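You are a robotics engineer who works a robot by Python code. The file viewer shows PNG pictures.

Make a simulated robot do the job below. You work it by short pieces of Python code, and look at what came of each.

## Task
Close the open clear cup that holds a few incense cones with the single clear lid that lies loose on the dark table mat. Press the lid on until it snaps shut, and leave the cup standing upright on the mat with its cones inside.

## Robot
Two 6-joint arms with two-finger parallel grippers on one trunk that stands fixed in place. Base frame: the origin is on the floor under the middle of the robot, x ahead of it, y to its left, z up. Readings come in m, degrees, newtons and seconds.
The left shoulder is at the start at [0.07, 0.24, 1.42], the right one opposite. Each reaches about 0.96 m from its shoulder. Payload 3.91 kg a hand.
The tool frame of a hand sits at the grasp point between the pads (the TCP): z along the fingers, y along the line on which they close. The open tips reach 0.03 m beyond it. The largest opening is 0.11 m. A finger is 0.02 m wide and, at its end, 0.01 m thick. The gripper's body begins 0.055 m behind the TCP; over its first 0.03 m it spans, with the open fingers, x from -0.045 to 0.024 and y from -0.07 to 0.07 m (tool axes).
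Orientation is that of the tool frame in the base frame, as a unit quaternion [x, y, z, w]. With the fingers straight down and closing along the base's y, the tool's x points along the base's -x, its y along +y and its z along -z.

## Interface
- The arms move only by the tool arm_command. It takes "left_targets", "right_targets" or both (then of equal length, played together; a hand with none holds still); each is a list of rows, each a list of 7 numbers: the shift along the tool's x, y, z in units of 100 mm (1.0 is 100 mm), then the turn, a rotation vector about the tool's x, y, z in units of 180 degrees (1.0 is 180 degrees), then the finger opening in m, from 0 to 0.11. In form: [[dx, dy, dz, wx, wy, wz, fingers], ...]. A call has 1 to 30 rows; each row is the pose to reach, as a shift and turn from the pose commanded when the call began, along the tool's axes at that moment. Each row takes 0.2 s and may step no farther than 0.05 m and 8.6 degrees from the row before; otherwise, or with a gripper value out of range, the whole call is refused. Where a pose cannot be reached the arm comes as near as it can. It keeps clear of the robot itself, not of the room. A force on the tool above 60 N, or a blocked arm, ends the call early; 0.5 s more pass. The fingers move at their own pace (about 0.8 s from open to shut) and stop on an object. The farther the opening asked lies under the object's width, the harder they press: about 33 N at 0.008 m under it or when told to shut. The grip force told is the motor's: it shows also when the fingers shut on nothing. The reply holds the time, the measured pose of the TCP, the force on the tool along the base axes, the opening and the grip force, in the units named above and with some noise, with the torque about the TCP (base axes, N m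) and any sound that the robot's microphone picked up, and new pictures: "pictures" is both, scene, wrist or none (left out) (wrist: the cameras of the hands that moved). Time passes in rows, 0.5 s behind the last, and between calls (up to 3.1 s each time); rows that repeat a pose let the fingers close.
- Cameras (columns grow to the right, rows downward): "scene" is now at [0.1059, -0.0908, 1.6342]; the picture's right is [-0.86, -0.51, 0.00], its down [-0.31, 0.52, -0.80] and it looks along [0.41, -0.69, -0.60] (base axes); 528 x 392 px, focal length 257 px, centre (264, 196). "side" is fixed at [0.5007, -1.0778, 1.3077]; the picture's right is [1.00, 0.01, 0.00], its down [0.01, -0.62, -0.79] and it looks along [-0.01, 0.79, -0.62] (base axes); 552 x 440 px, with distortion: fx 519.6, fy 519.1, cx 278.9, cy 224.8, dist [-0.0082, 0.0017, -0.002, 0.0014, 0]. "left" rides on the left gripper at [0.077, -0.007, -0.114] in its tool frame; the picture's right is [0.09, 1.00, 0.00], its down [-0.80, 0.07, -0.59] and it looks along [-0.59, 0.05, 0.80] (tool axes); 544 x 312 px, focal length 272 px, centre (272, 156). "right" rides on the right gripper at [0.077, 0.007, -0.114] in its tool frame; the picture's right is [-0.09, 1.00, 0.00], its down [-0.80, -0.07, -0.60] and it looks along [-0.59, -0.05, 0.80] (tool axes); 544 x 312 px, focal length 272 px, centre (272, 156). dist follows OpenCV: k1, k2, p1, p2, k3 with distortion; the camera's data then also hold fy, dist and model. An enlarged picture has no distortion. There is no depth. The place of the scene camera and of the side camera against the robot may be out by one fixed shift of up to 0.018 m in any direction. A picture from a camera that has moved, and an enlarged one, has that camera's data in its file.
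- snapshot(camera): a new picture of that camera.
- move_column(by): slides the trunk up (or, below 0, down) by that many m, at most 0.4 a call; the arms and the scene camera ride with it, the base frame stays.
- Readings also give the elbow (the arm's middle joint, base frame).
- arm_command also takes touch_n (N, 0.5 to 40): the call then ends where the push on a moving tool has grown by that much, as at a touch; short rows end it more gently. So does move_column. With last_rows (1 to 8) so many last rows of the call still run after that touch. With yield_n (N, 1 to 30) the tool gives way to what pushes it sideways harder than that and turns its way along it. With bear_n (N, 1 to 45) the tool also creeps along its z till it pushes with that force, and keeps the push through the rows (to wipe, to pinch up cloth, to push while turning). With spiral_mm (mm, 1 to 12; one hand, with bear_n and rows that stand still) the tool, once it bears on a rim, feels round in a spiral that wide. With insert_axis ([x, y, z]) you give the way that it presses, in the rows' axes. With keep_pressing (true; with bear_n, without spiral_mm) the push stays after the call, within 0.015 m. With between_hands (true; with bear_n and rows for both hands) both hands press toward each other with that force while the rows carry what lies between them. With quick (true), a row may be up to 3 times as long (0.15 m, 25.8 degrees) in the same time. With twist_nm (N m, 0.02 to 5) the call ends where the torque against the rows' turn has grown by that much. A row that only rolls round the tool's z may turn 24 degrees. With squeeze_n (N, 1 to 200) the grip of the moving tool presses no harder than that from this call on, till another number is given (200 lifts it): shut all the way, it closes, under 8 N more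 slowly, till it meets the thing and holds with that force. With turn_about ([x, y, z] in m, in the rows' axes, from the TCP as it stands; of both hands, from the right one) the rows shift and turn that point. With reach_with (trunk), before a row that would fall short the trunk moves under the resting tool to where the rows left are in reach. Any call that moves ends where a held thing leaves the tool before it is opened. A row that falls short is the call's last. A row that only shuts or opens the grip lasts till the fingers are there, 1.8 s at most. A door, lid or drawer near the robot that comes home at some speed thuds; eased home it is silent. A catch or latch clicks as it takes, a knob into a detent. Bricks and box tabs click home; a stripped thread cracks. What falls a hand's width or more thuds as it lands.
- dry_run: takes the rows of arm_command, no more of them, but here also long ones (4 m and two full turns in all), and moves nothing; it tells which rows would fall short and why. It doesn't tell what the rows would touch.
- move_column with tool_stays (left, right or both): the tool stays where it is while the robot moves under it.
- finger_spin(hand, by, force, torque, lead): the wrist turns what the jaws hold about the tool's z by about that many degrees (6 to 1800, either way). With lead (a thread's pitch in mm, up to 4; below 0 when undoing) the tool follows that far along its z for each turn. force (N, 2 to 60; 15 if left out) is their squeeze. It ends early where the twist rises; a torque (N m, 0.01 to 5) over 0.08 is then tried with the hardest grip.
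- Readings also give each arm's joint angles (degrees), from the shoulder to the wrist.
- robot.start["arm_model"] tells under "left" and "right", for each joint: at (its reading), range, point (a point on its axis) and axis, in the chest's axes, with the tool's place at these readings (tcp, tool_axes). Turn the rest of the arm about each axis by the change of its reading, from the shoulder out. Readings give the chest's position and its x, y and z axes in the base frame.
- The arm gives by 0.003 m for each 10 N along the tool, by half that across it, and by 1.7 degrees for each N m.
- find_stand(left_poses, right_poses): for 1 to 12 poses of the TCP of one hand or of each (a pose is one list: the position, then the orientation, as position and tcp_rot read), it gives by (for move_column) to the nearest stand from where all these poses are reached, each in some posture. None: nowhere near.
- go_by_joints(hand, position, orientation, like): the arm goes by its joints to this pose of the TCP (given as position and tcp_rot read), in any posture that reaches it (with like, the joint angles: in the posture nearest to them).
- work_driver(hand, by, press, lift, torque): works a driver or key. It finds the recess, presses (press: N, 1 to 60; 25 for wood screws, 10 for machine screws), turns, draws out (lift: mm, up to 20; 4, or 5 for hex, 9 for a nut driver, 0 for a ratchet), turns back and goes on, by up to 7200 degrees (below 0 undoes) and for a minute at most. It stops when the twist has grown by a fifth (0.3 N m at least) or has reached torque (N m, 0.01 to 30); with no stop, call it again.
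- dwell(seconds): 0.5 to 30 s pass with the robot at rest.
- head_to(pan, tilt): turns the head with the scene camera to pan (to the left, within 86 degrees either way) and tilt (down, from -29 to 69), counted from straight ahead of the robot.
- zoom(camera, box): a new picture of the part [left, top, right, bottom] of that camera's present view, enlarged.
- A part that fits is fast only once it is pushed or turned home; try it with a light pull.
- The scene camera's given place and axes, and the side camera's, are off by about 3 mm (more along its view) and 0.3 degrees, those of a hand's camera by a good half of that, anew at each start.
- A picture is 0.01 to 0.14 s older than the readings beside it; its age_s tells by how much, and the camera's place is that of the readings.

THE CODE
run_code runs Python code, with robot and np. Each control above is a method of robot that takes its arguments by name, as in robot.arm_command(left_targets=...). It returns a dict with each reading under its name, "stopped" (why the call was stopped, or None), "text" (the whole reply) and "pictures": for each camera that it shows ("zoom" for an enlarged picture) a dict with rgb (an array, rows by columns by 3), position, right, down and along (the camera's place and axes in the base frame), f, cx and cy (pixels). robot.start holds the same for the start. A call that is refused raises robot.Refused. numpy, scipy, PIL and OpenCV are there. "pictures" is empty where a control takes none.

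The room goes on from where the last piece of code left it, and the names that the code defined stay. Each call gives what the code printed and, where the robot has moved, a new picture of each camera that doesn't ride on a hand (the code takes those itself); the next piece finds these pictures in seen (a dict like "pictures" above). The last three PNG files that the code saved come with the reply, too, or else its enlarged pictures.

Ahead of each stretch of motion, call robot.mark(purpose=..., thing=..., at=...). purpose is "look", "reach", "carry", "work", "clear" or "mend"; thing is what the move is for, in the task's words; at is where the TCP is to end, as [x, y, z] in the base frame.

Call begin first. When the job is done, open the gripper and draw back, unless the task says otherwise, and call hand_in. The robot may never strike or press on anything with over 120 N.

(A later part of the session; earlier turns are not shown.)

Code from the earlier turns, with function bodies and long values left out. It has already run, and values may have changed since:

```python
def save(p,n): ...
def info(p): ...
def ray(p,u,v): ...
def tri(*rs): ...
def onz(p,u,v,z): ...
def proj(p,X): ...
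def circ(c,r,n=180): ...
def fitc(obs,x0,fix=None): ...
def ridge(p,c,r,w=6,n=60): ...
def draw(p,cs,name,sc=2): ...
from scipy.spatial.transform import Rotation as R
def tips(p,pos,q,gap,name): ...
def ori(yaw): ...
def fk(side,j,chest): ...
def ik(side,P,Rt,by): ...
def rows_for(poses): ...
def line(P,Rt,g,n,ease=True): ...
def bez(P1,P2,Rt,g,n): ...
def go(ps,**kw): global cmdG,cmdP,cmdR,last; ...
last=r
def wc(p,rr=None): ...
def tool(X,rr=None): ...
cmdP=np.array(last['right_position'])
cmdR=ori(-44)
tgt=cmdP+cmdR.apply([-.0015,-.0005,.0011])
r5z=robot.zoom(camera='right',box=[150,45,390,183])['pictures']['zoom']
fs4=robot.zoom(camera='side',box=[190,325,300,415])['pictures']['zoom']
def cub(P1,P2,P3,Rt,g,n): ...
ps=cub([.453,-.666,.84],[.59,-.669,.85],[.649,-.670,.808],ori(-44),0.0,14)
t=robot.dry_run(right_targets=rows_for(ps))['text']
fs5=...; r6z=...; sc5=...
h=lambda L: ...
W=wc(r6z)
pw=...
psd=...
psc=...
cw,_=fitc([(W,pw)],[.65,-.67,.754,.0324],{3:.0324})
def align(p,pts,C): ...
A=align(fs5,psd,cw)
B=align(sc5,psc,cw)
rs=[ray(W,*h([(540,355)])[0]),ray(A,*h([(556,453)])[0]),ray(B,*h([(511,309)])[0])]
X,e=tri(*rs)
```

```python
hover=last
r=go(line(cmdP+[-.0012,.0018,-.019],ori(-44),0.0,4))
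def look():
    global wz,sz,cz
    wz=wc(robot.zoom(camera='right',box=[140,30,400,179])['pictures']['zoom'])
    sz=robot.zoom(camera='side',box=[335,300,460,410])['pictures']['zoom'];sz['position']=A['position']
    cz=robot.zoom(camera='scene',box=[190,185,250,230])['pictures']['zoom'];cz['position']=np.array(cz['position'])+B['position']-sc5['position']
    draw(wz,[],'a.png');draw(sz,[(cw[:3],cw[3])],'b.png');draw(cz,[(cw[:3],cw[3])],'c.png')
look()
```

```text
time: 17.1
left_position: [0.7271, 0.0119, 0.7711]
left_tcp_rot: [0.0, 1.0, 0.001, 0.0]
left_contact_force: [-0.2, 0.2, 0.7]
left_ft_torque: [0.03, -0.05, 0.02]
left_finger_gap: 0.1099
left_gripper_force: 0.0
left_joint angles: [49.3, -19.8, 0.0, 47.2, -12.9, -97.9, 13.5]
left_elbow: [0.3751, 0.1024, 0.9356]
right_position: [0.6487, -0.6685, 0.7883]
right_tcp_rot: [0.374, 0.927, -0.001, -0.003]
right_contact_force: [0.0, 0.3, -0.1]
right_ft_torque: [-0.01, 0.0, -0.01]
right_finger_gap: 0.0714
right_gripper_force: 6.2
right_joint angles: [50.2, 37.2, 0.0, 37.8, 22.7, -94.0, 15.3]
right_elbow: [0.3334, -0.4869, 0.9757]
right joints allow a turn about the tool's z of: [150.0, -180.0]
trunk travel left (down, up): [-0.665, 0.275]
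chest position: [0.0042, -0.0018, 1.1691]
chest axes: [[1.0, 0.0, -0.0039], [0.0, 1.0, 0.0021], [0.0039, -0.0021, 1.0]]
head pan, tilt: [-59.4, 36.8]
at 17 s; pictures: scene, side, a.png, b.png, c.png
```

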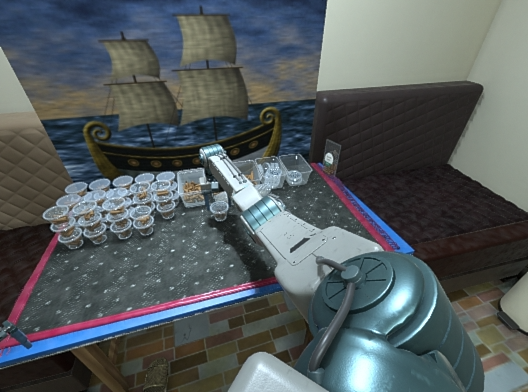

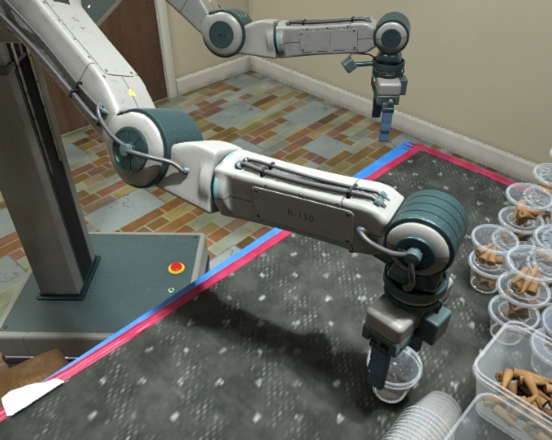

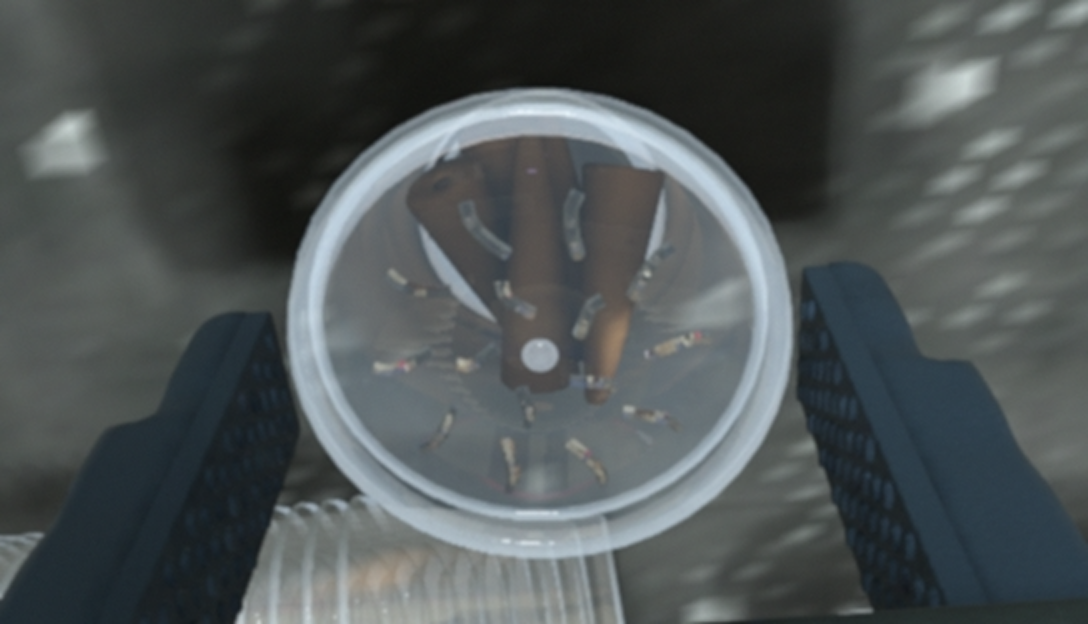

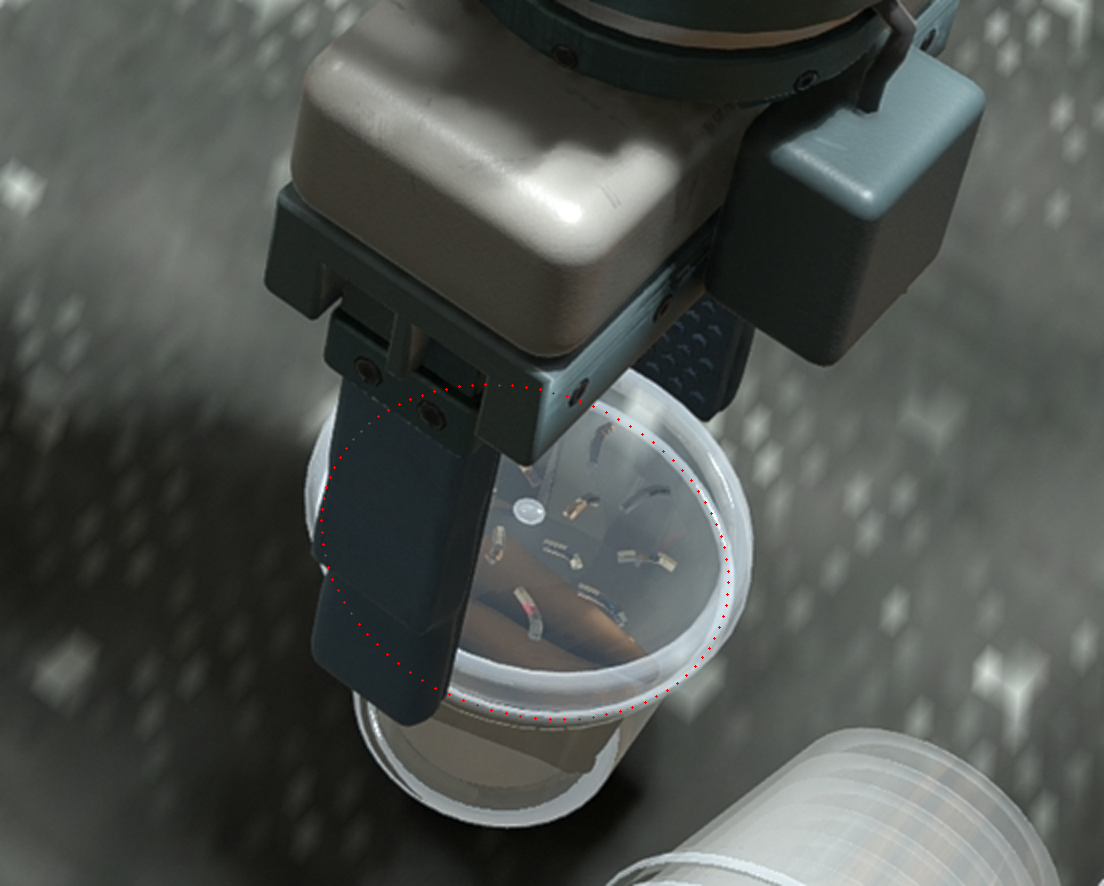

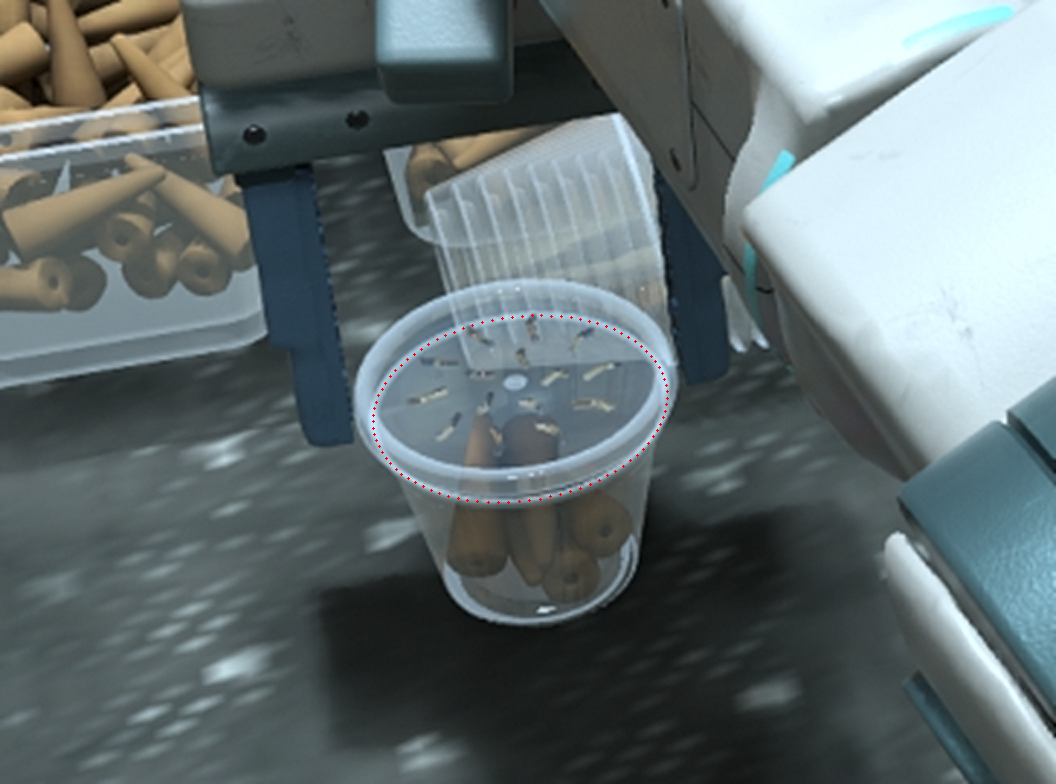

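```python
pw=h([(316,320),(330,385),(400,470),(480,509),(540,516),(620,500),(700,450),(745,385),(761,315),(740,235),(680,152),(540,103),(410,150),(340,230)])
c2,e=fitc([(wz,pw)],[.65,-.67,.752,.0324],{2:cw[2]});print(c2,e)
wz2=dict(wz);wz2['position']=wz['position']+cw[:3]-c2[:3]
rs=[ray(wz2,*h([(540,355)])[0]),ray(sz,*h([(529,511)])[0]),ray(cz,*h([(515,382)])[0])]
X,e=tri(*rs);off=X-cw[:3];print(np.round(off*1000,2),np.round(np.array(e)*1000,2))
if np.linalg.norm(off[:2])<.002:
    base=cmdP-[off[0],off[1],0]
    ps=[(base+[0,0,-d],ori(-44),0.0) for d in(.002,.004,.0055,.007,.008,.009,.010,.011,.012,.013)]
    r=go(ps,touch_n=3)
    look()
```

```text
[ 0.64858002 -0.66927711  0.75217897  0.0324416 ] 0.3997914612117513
[-0.15  0.89  7.71] [0.07 0.14 0.07]
time: 18.9
left_position: [0.7271, 0.0119, 0.7712]
left_tcp_rot: [-0.001, 1.0, 0.001, 0.0]
left_contact_force: [0.1, -0.4, -0.4]
left_ft_torque: [-0.02, 0.01, 0.01]
left_finger_gap: 0.1099
left_gripper_force: 0.1
left_joint angles: [49.3, -19.8, 0.0, 47.1, -12.9, -97.8, 13.5]
left_elbow: [0.376, 0.1003, 0.9353]
right_position: [0.6493, -0.6696, 0.7822]
right_tcp_rot: [0.374, 0.927, -0.001, -0.003]
right_contact_force: [0.0, -0.1, 1.9]
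right_ft_torque: [0.03, -0.06, 0.03]
right_finger_gap: 0.0714
right_gripper_force: 6.4
right_joint angles: [50.2, 37.0, 0.0, 36.9, 22.6, -93.2, 15.1]
right_elbow: [0.3358, -0.4865, 0.9732]
right joints allow a turn about the tool's z of: [150.0, -180.0]
trunk travel left (down, up): [-0.665, 0.275]
chest position: [0.0041, -0.0018, 1.1691]
chest axes: [[1.0, 0.0, -0.0037], [0.0, 1.0, 0.002], [0.0037, -0.002, 1.0]]
head pan, tilt: [-59.4, 36.8]
stopped in row 6 (right hand): the force on the tool changed by as much as was asked; the commanded pose now lies on the row's line, as far along as the tool got
at 19 s; pictures: scene, side, a.png, b.png, c.png
```

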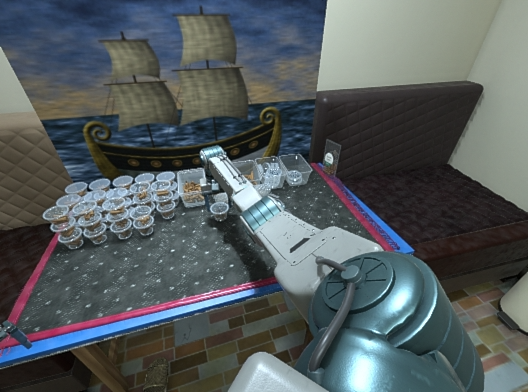

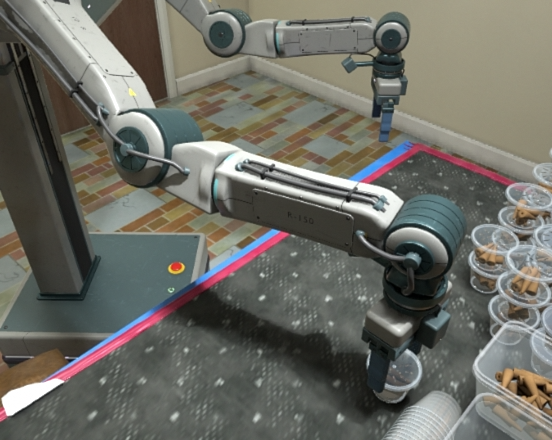

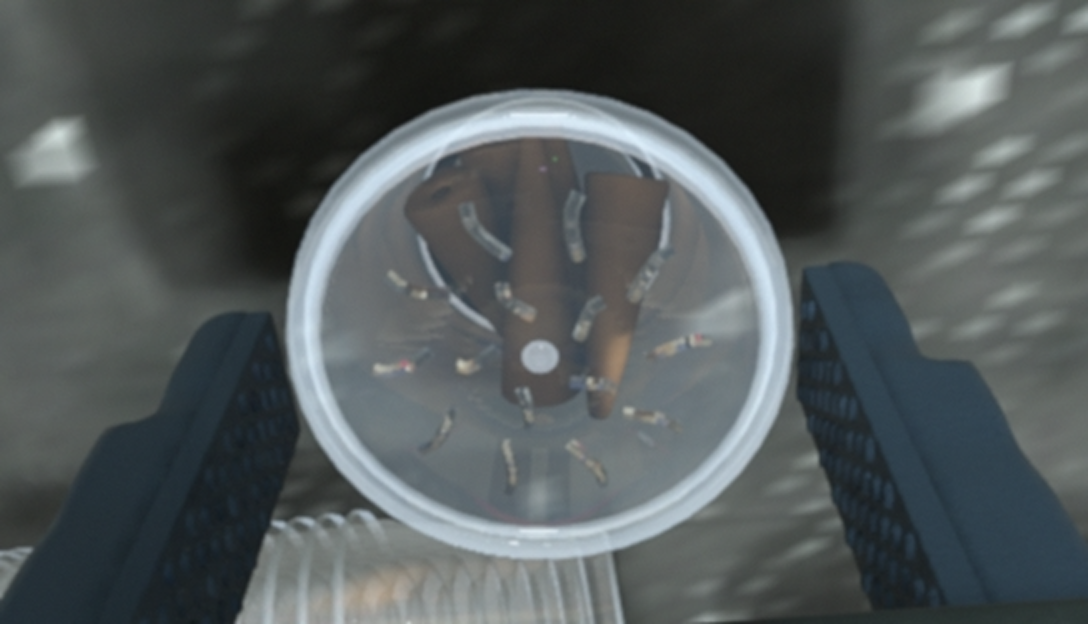

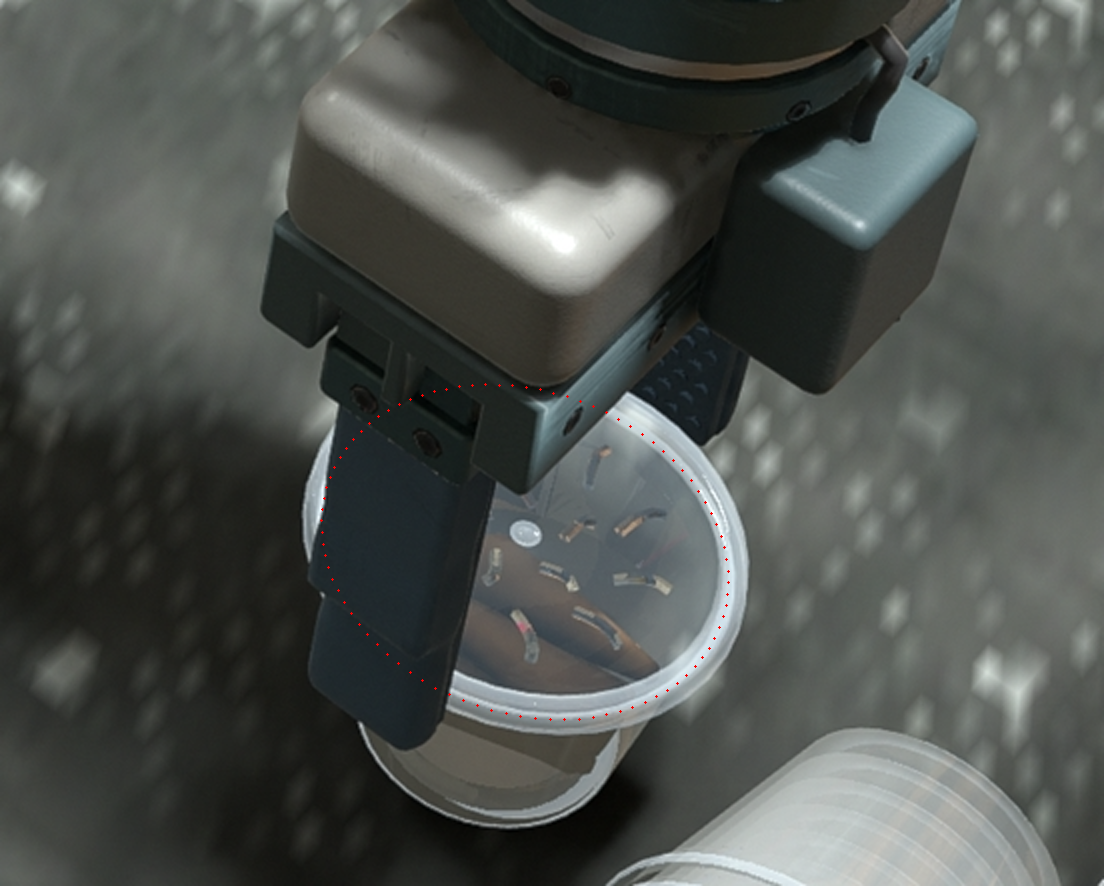

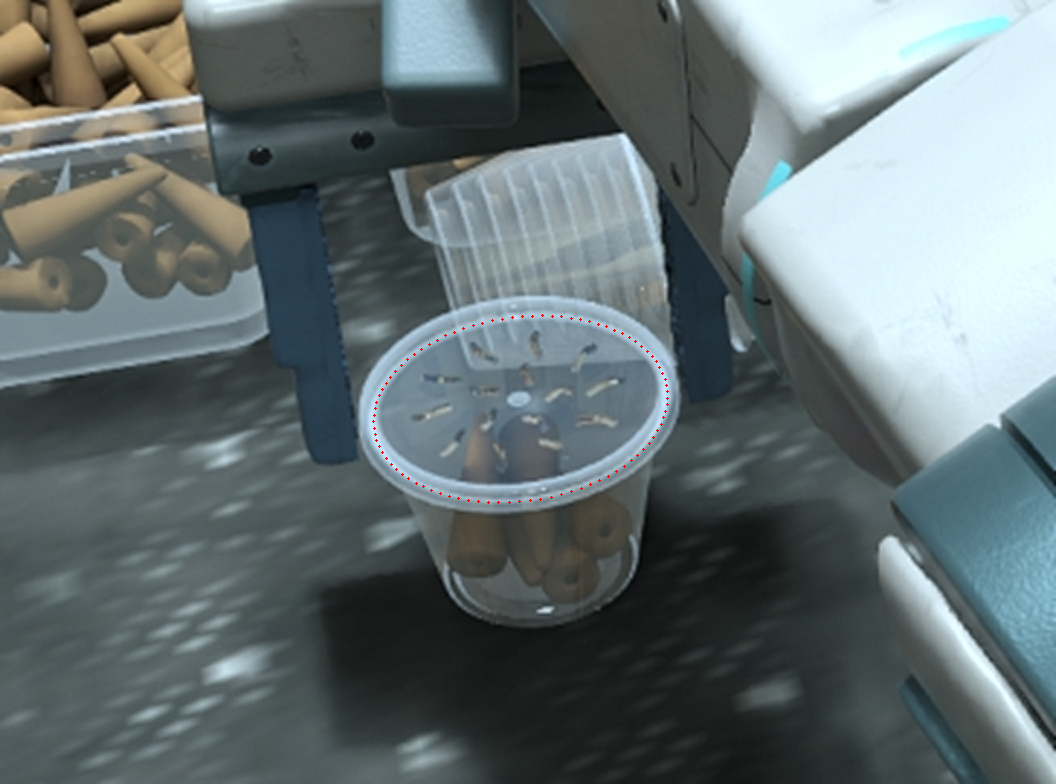

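```python
X,e=tri(ray(sz,*h([(525,533)])[0]),ray(cz,*h([(518.5,399)])[0]));print('resting',np.round((X-cw[:3])*1000,2))
seat=cmdP.copy();cmdR=ori(-44)
robot.mark(purpose='reach',thing='top of the clear lid',at=(seat+[0,0,.011]).tolist())
r=go([(seat,cmdR,.080),(seat+[0,0,.005],cmdR,.080),(seat+[0,0,.010],cmdR,.080),(seat+[0,0,.012],cmdR,.080),(seat+[0,0,.012],cmdR,.058)])
look()
```

```text
resting [-0.07  0.5   2.54]
time: 22.4
left_position: [0.727, 0.0119, 0.7711]
left_tcp_rot: [0.0, 1.0, 0.001, 0.0]
left_contact_force: [0.6, -0.1, -0.5]
left_ft_torque: [0.02, 0.0, -0.02]
left_finger_gap: 0.1099
left_gripper_force: 0.2
left_joint angles: [49.3, -19.8, 0.0, 47.2, -12.9, -97.9, 13.5]
left_elbow: [0.3717, 0.1019, 0.9338]
right_position: [0.6486, -0.6685, 0.7939]
right_tcp_rot: [0.373, 0.928, -0.001, -0.005]
right_contact_force: [0.2, 0.3, -0.5]
right_ft_torque: [-0.01, -0.01, 0.04]
right_finger_gap: 0.0594
right_gripper_force: 0.1
right_joint angles: [50.4, 37.3, 0.0, 38.2, 22.6, -94.8, 15.3]
right_elbow: [0.3329, -0.4903, 0.977]
right joints allow a turn about the tool's z of: [150.0, -180.0]
trunk travel left (down, up): [-0.665, 0.275]
chest position: [0.0042, -0.0019, 1.1691]
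chest axes: [[1.0, 0.0, -0.0038], [0.0, 1.0, 0.0021], [0.0038, -0.0021, 1.0]]
head pan, tilt: [-59.4, 36.8]
at 22 s; pictures: scene, side, a.png, b.png, c.png
```

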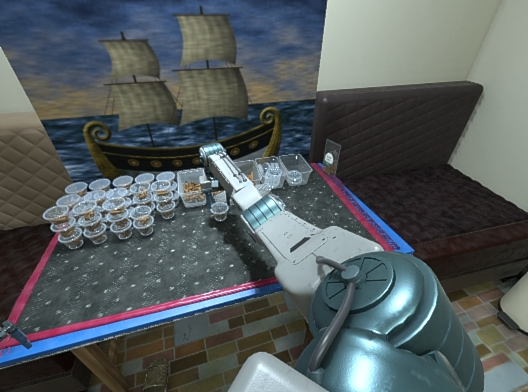

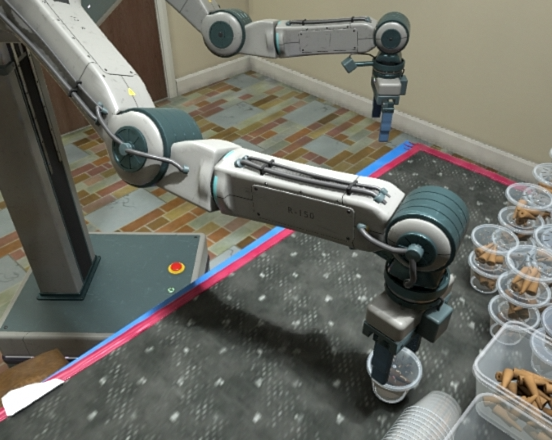

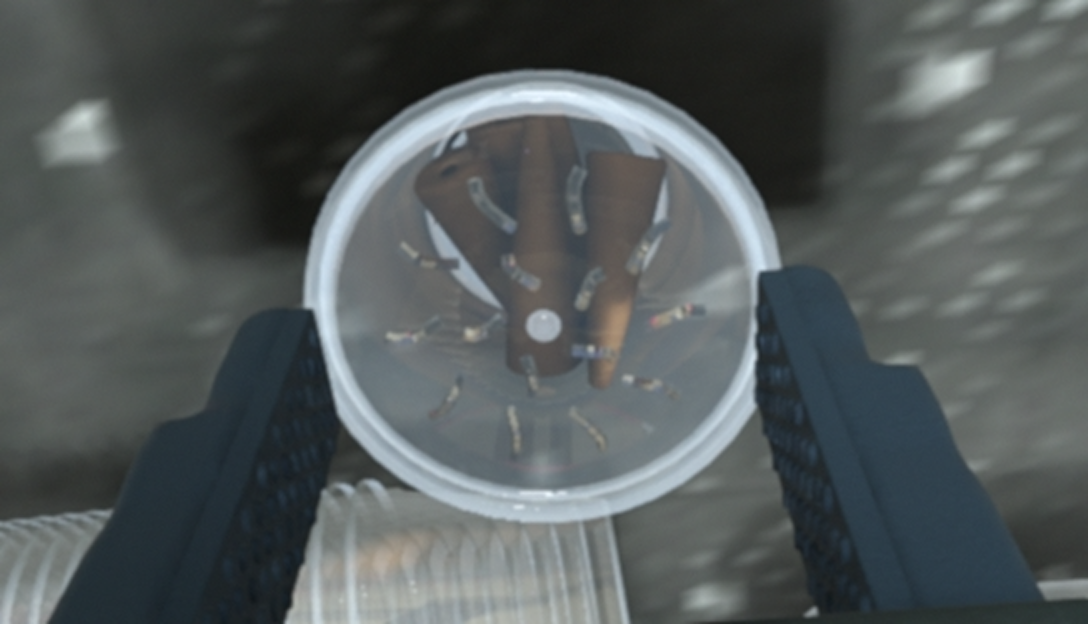

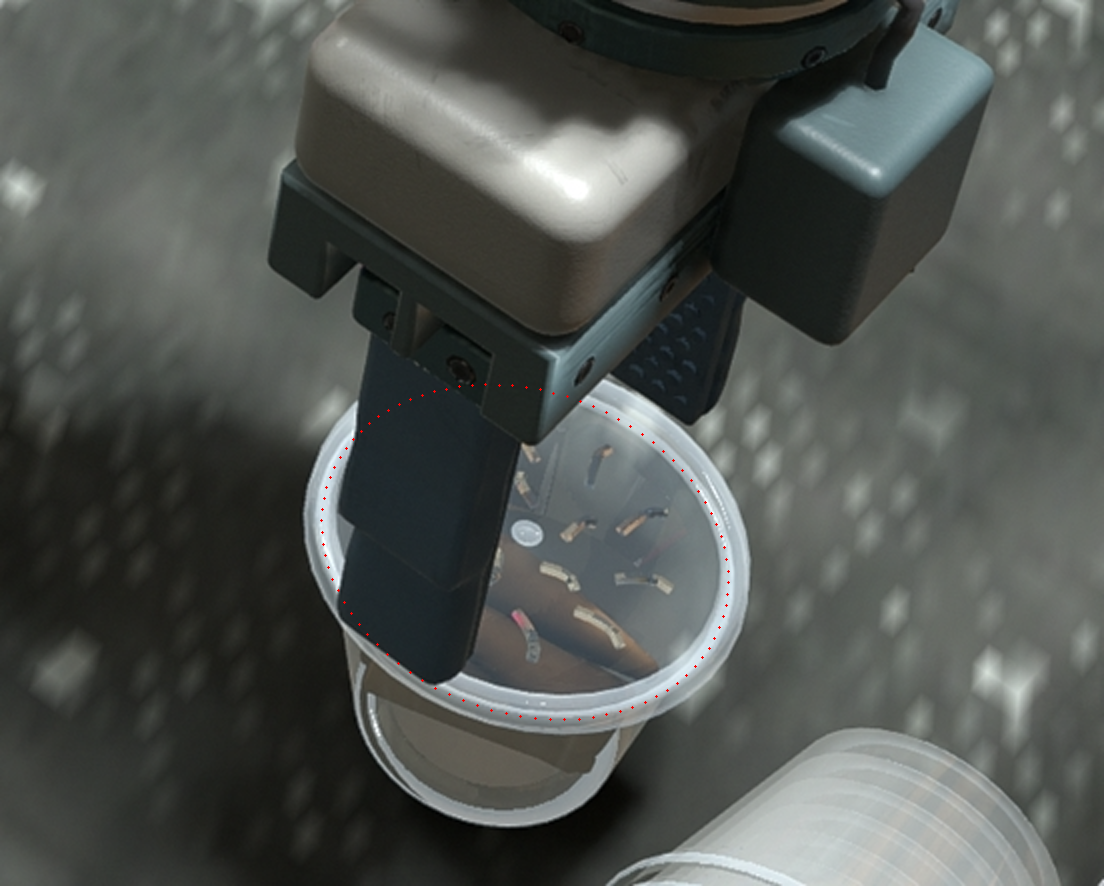

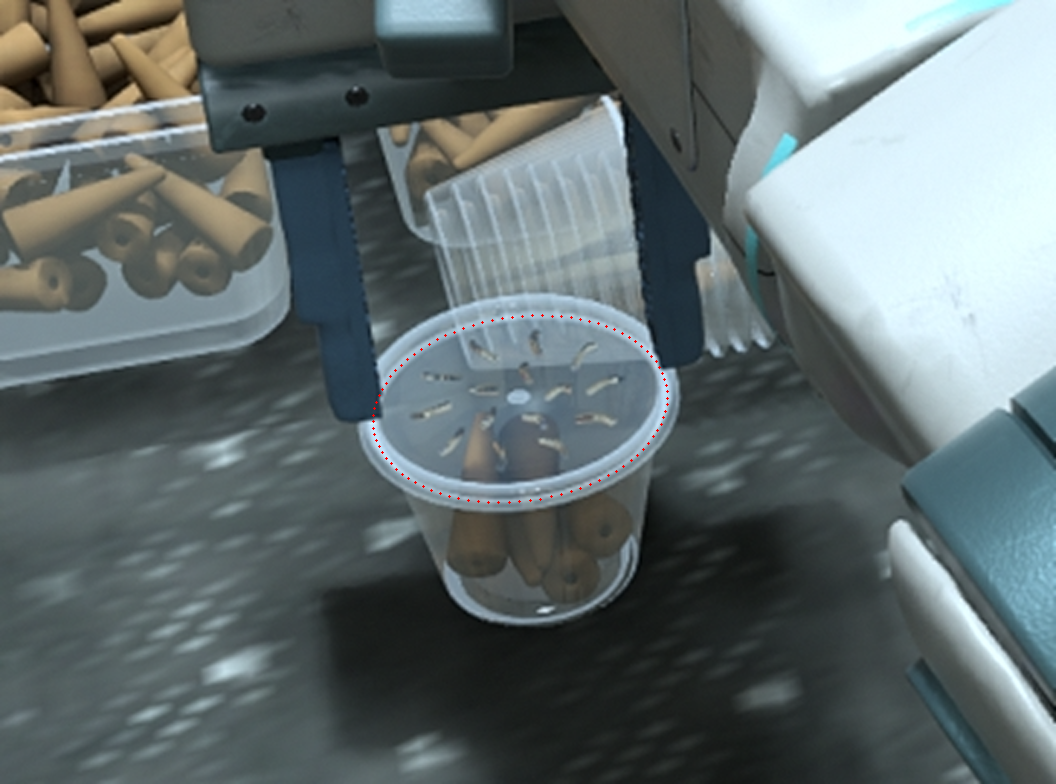

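```python
X,e=tri(ray(sz,*h([(526.5,533)])[0]),ray(cz,*h([(518,397.5)])[0]));print('resting',np.round((X-cw[:3])*1000,2))
print(np.round(tool(onz(wz,*h([(543.5,326)])[0],X[2]))*1000,2))
top=cmdP+[.0008,0,0]
robot.mark(purpose='work',thing='press the clear lid onto the cup',at=[top[0],top[1],.785])
ps=[(top+[0,0,-d],cmdR,.058) for d in(.003,.005,.0065,.008,.0095,.011,.0125,.014)]
r=go(ps,touch_n=32)
look()
```

```text
resting [0.17 0.39 2.73]
[-2.08 -1.37 38.99]
time: 24.7
left_position: [0.7259, 0.0121, 0.7709]
left_tcp_rot: [0.0, 1.0, 0.001, 0.0]
left_contact_force: [0.2, 0.6, 0.1]
left_ft_torque: [-0.02, 0.01, -0.03]
left_finger_gap: 0.1099
left_gripper_force: 0.1
left_joint angles: [49.4, -19.8, 0.0, 46.9, -12.9, -97.7, 13.5]
left_elbow: [0.375, 0.1019, 0.9349]
right_position: [0.6499, -0.6697, 0.7856]
right_tcp_rot: [0.374, 0.928, 0.0, -0.001]
right_contact_force: [-0.1, 1.2, 11.7]
right_ft_torque: [0.06, 0.0, 0.03]
right_finger_gap: 0.0594
right_gripper_force: 0.2
right_joint angles: [50.6, 37.1, 0.0, 36.5, 22.5, -93.0, 14.9]
right_elbow: [0.3328, -0.4862, 0.9781]
right joints allow a turn about the tool's z of: [150.0, -180.0]
trunk travel left (down, up): [-0.665, 0.275]
chest position: [0.0029, -0.0008, 1.1702]
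chest axes: [[1.0, 0.0, -0.0022], [0.0, 1.0, 0.0005], [0.0022, -0.0005, 1.0]]
head pan, tilt: [-59.4, 36.8]
heard: snap
at 25 s; pictures: scene, side, a.png, b.png, c.png
```

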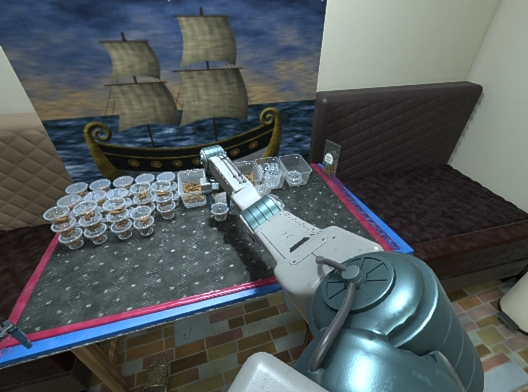

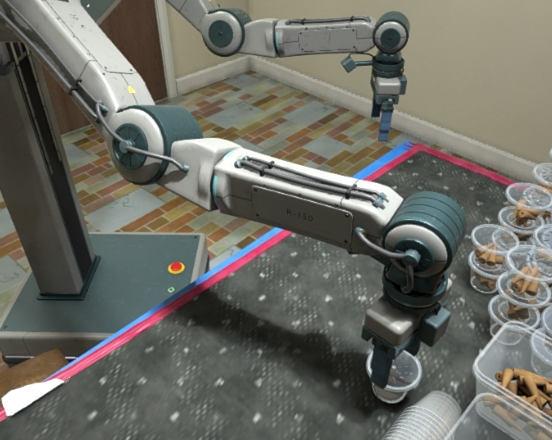

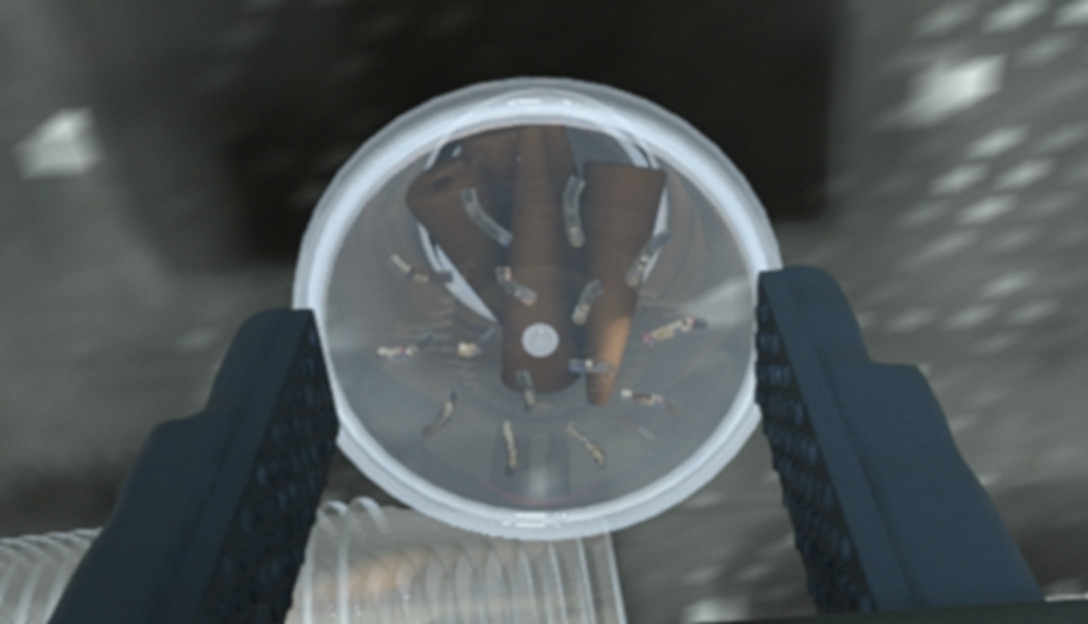

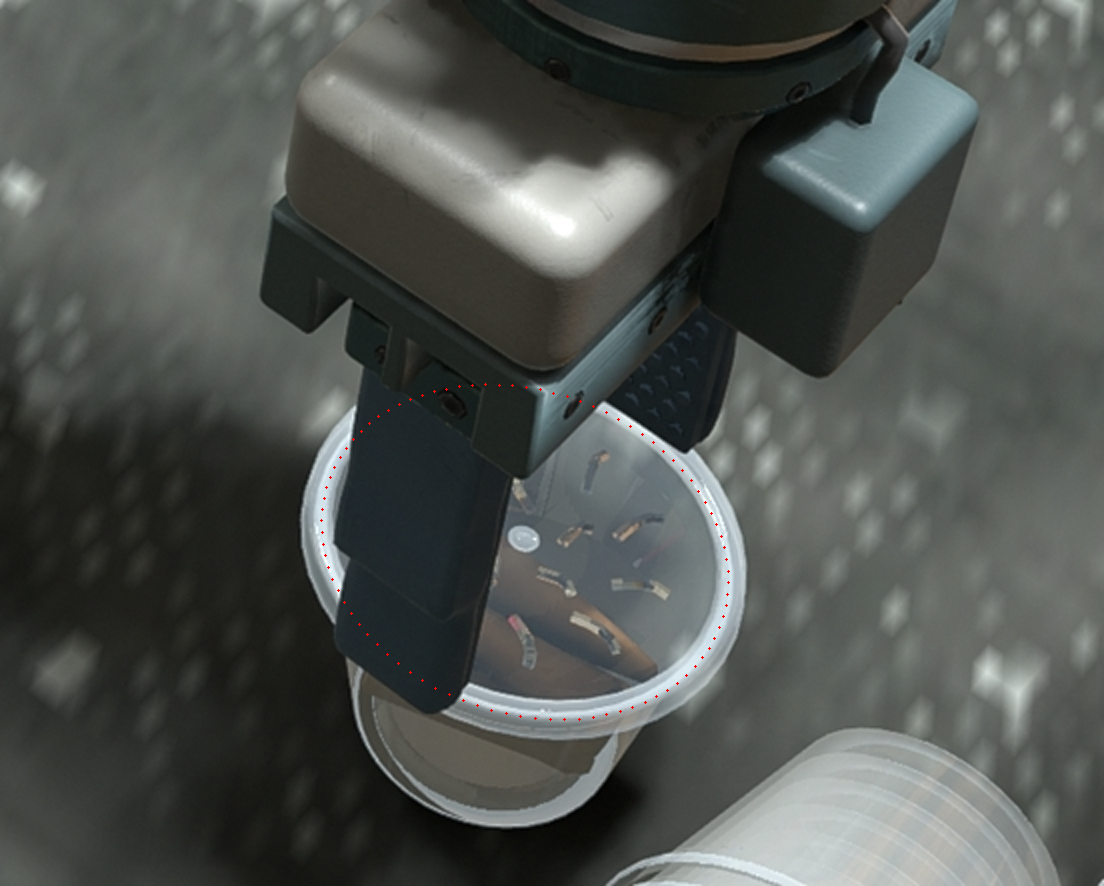

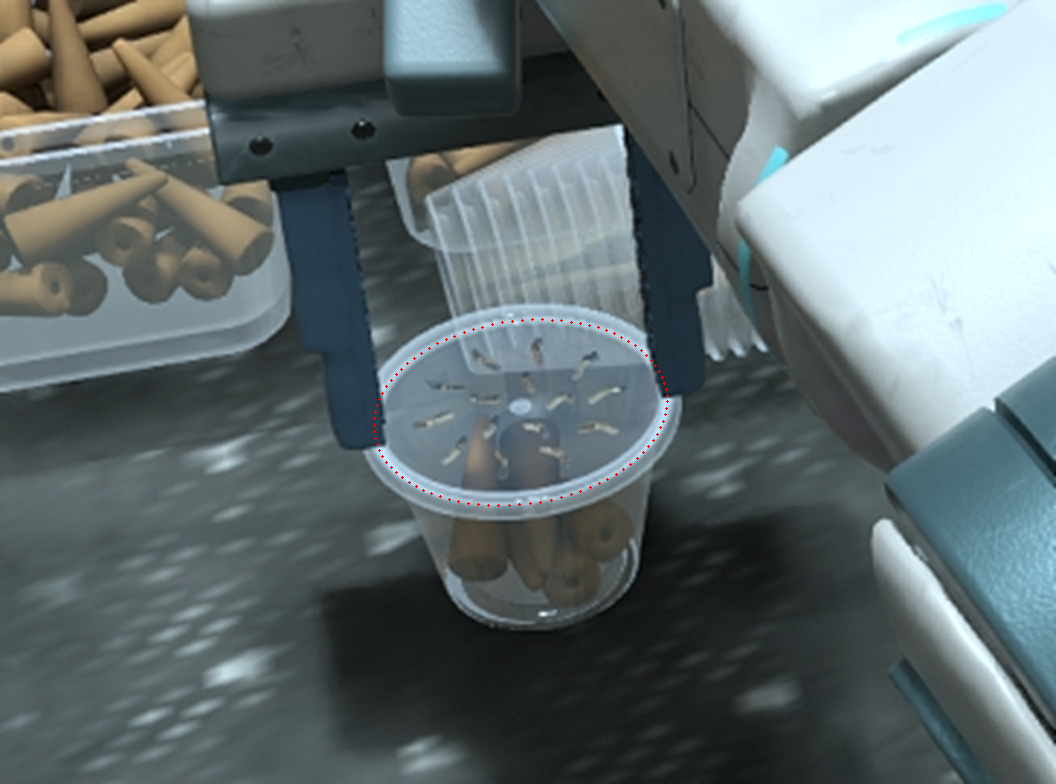

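```python
X,e=tri(ray(sz,*h([(523.5,538.5)])[0]),ray(cz,*h([(520.5,407)])[0]));print('snapped',np.round((X-cw[:3])*1000,2))
sz_prev=sz
ps=[(top+[0,0,-d],cmdR,.058) for d in(.0155,.017,.018)]
r=go(ps,touch_n=15)
look()
def dot(p,u,v,w=11):
    g=p['rgb'].astype(float)[int(v)-w:int(v)+w+1,int(u)-w:int(u)+w+1,2];m=np.clip(g-(np.median(g[0])+25),0,25)
    yy,xx=np.mgrid[-w:w+1,-w:w+1];return int(u)+(m*xx).sum()/m.sum(),int(v)+(m*yy).sum()/m.sum()
print(dot(sz_prev,262,269),dot(sz,262,269))
```

```text
snapped [-0.21  0.38  1.19]
time: 25.7
left_position: [0.7261, 0.0139, 0.7719]
left_tcp_rot: [0.0, 1.0, 0.001, 0.001]
left_contact_force: [0.5, -0.8, -0.6]
left_ft_torque: [0.01, -0.02, -0.03]
left_finger_gap: 0.1099
left_gripper_force: 0.0
left_joint angles: [49.4, -19.8, 0.0, 46.8, -12.9, -97.7, 13.6]
left_elbow: [0.375, 0.1019, 0.9349]
right_position: [0.6498, -0.6697, 0.7855]
right_tcp_rot: [0.374, 0.927, 0.0, 0.001]
right_contact_force: [-0.5, 0.9, 16.5]
right_ft_torque: [0.1, 0.04, 0.03]
right_finger_gap: 0.0594
right_gripper_force: 0.1
right_joint angles: [50.9, 37.0, 0.0, 35.8, 22.4, -92.5, 14.6]
right_elbow: [0.3341, -0.4894, 0.9813]
right joints allow a turn about the tool's z of: [150.0, -180.0]
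trunk travel left (down, up): [-0.665, 0.275]
chest position: [0.0009, 0.0003, 1.1711]
chest axes: [[1.0, 0.0, -0.0011], [0.0, 1.0, -0.0007], [0.0011, 0.0007, 1.0]]
head pan, tilt: [-59.4, 36.8]
(np.float64(261.43215480172), np.float64(268.97730530339226)) (np.float64(261.4039243838239), np.float64(269.03972242163195))
at 26 s; pictures: scene, side, a.png, b.png, c.png
```

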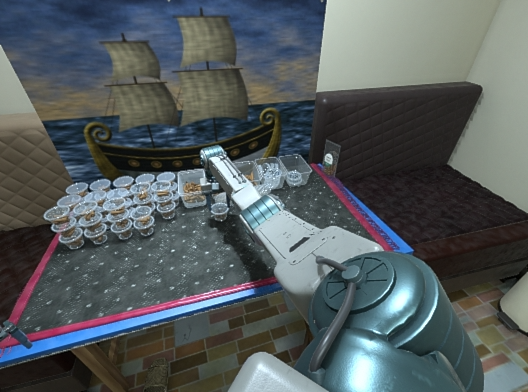

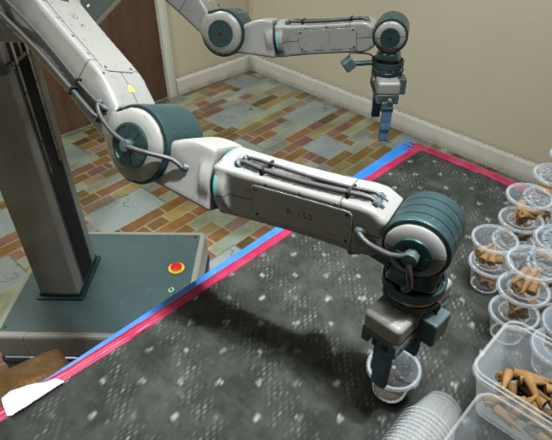

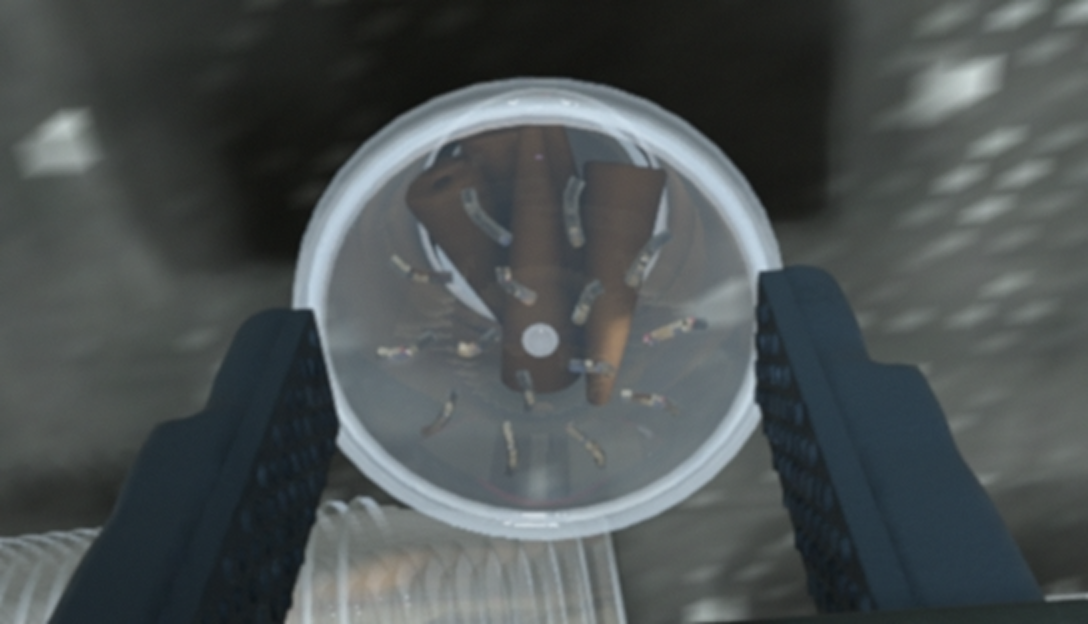

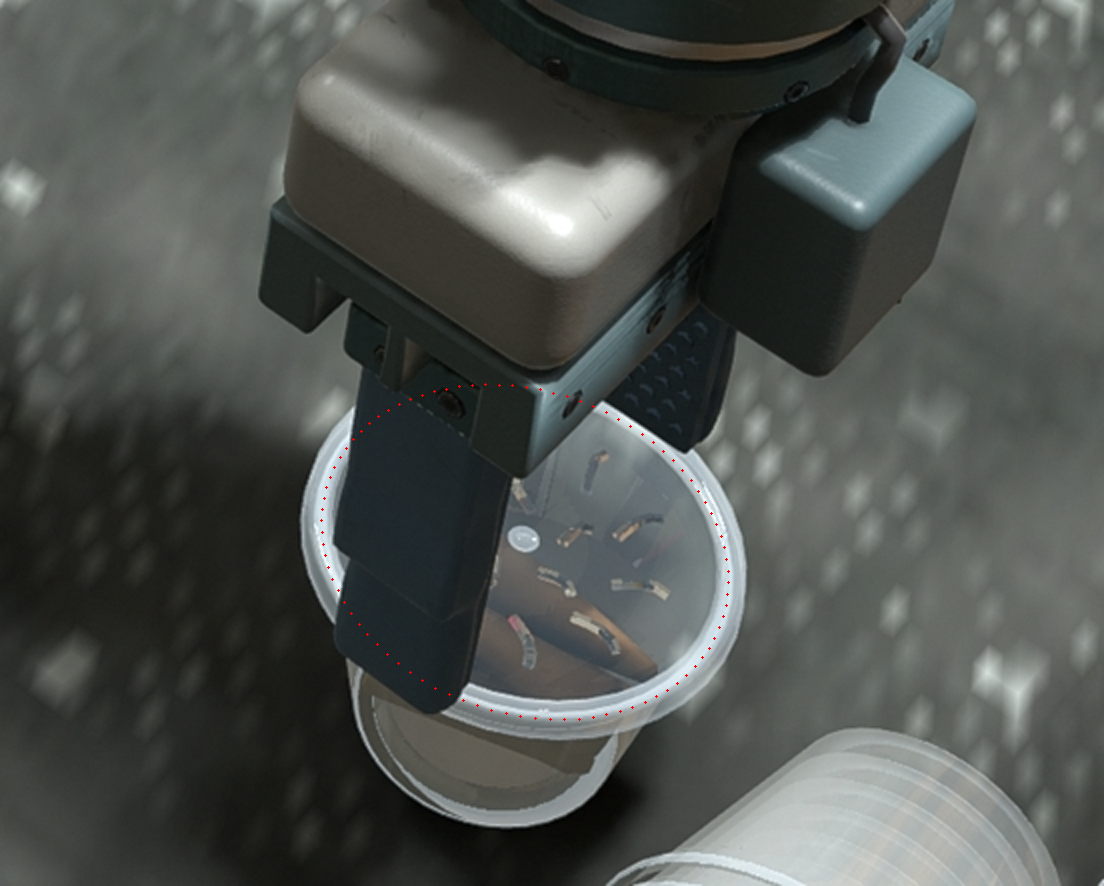

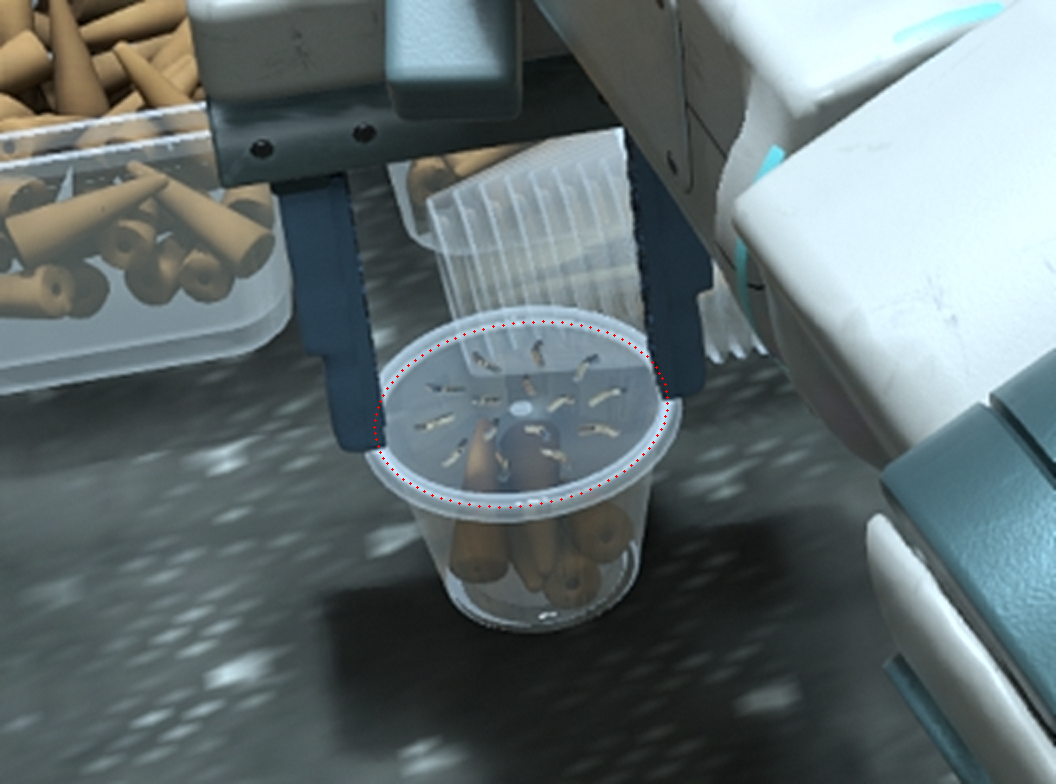

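```python
up=top+[0,0,-.003];gr=top+[0,0,-.0138]
robot.mark(purpose='reach',thing='edge of the clear lid, for a light pull',at=gr.tolist())
r=go([(top+[0,0,-.011],cmdR,.058),(top+[0,0,-.005],cmdR,.058),(up,cmdR,.058),(up,cmdR,.083)])
look();print(dot(sz,262,269))
sz_rest=sz
if r['right_finger_gap']>.079:
    r=go([((up+gr)/2,cmdR,.083),(gr,cmdR,.083)],touch_n=4)
    if not r['stopped']:
        r=go([(gr,cmdR,0.0)],squeeze_n=8)
        if .068<r['right_finger_gap']<.074:
            robot.mark(purpose='work',thing='light pull on the clear lid',at=(gr+[0,0,.005]).tolist())
            r=go([(gr+[0,0,.002],cmdR,0.0),(gr+[0,0,.004],cmdR,0.0),(gr+[0,0,.005],cmdR,0.0)])
    look()
    draw(sz_rest,[(cw[:3],cw[3])],'a.png')
```

```text
time: 26.9
left_position: [0.7266, 0.0127, 0.7708]
left_tcp_rot: [-0.001, 1.0, 0.001, 0.0]
left_contact_force: [0.8, -0.4, 0.0]
left_ft_torque: [0.0, 0.0, 0.01]
left_finger_gap: 0.1099
left_gripper_force: 0.1
left_joint angles: [49.3, -19.8, 0.0, 47.2, -12.9, -97.9, 13.5]
left_elbow: [0.3753, 0.1001, 0.9334]
right_position: [0.6489, -0.6679, 0.7897]
right_tcp_rot: [0.374, 0.927, 0.0, -0.005]
right_contact_force: [0.6, -0.1, 0.7]
right_ft_torque: [0.01, 0.01, -0.04]
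right_finger_gap: 0.0832
right_gripper_force: 0.1
right_joint angles: [50.4, 37.2, 0.0, 37.7, 22.7, -94.3, 15.2]
right_elbow: [0.3348, -0.4887, 0.9789]
right joints allow a turn about the tool's z of: [150.0, -180.0]
trunk travel left (down, up): [-0.665, 0.275]
chest position: [0.0041, -0.0017, 1.168]
chest axes: [[1.0, 0.0, -0.004], [0.0, 1.0, 0.0022], [0.004, -0.0022, 1.0]]
head pan, tilt: [-59.4, 36.8]
(np.float64(261.9685950413223), np.float64(268.0791027154664))
time: 27.9
left_position: [0.7265, 0.0127, 0.7709]
left_tcp_rot: [-0.001, 1.0, 0.001, 0.0]
left_contact_force: [0.1, -0.2, 0.2]
left_ft_torque: [0.0, 0.01, 0.01]
left_finger_gap: 0.1099
left_gripper_force: 0.1
left_joint angles: [49.3, -19.8, 0.0, 47.2, -12.9, -97.9, 13.5]
left_elbow: [0.3753, 0.1001, 0.9334]
right_position: [0.6491, -0.6705, 0.7806]
right_tcp_rot: [0.374, 0.927, 0.0, -0.005]
right_contact_force: [-0.7, -0.8, -0.1]
right_ft_torque: [-0.06, 0.02, 0.0]
right_finger_gap: 0.0832
right_gripper_force: 0.1
right_joint angles: [50.5, 36.9, 0.0, 36.1, 22.5, -92.7, 14.8]
right_elbow: [0.3364, -0.4866, 0.9753]
right joints allow a turn about the tool's z of: [150.0, -180.0]
trunk travel left (down, up): [-0.665, 0.275]
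chest position: [0.0039, -0.0017, 1.168]
chest axes: [[1.0, 0.0, -0.0038], [0.0, 1.0, 0.0021], [0.0038, -0.0021, 1.0]]
head pan, tilt: [-59.4, 36.8]
time: 29.4
left_position: [0.7265, 0.0128, 0.7708]
left_tcp_rot: [-0.001, 1.0, 0.001, 0.0]
left_contact_force: [0.4, 0.8, 0.7]
left_mean force: [-0.22, -0.04, -0.06]
left_ft_torque: [0.0, 0.01, 0.04]
left_finger_gap: 0.1099
left_gripper_force: 0.0
left_joint angles: [49.3, -19.8, 0.0, 47.2, -12.9, -97.9, 13.5]
left_elbow: [0.3753, 0.1001, 0.9334]
right_position: [0.6492, -0.6705, 0.7808]
right_tcp_rot: [0.373, 0.928, -0.002, -0.003]
right_contact_force: [-0.3, 0.1, 0.2]
right_mean force: [0.18, 0.12, 0.44]
right_ft_torque: [-0.06, 0.02, -0.02]
right_finger_gap: 0.0712
right_gripper_force: 8.3
right_joint angles: [50.3, 36.9, 0.0, 36.4, 22.4, -92.7, 14.9]
right_elbow: [0.3327, -0.4872, 0.9754]
right joints allow a turn about the tool's z of: [150.0, -180.0]
trunk travel left (down, up): [-0.665, 0.275]
chest position: [0.004, -0.0016, 1.168]
chest axes: [[1.0, 0.0, -0.0038], [0.0, 1.0, 0.002], [0.0038, -0.002, 1.0]]
head pan, tilt: [-59.4, 36.8]
time: 30.5
left_position: [0.7266, 0.0127, 0.7707]
left_tcp_rot: [0.0, 1.0, 0.001, 0.0]
left_contact_force: [0.7, 0.5, -0.1]
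left_ft_torque: [-0.03, -0.04, -0.01]
left_finger_gap: 0.1099
left_gripper_force: 0.0
left_joint angles: [49.3, -19.8, 0.0, 47.2, -12.9, -97.9, 13.5]
left_elbow: [0.3753, 0.1001, 0.9334]
right_position: [0.65, -0.6694, 0.7852]
right_tcp_rot: [0.373, 0.928, -0.002, -0.003]
right_contact_force: [0.0, 0.2, -0.5]
right_ft_torque: [-0.02, 0.01, -0.01]
right_finger_gap: 0.0712
right_gripper_force: 8.3
right_joint angles: [50.4, 37.1, 0.0, 37.1, 22.4, -93.5, 15.0]
right_elbow: [0.3344, -0.4867, 0.9772]
right joints allow a turn about the tool's z of: [150.0, -180.0]
trunk travel left (down, up): [-0.665, 0.275]
chest position: [0.0041, -0.0016, 1.168]
chest axes: [[1.0, 0.0, -0.0039], [0.0, 1.0, 0.0021], [0.0039, -0.0021, 1.0]]
head pan, tilt: [-59.4, 36.8]
at 31 s; pictures: scene, side, b.png, c.png, a.png
```

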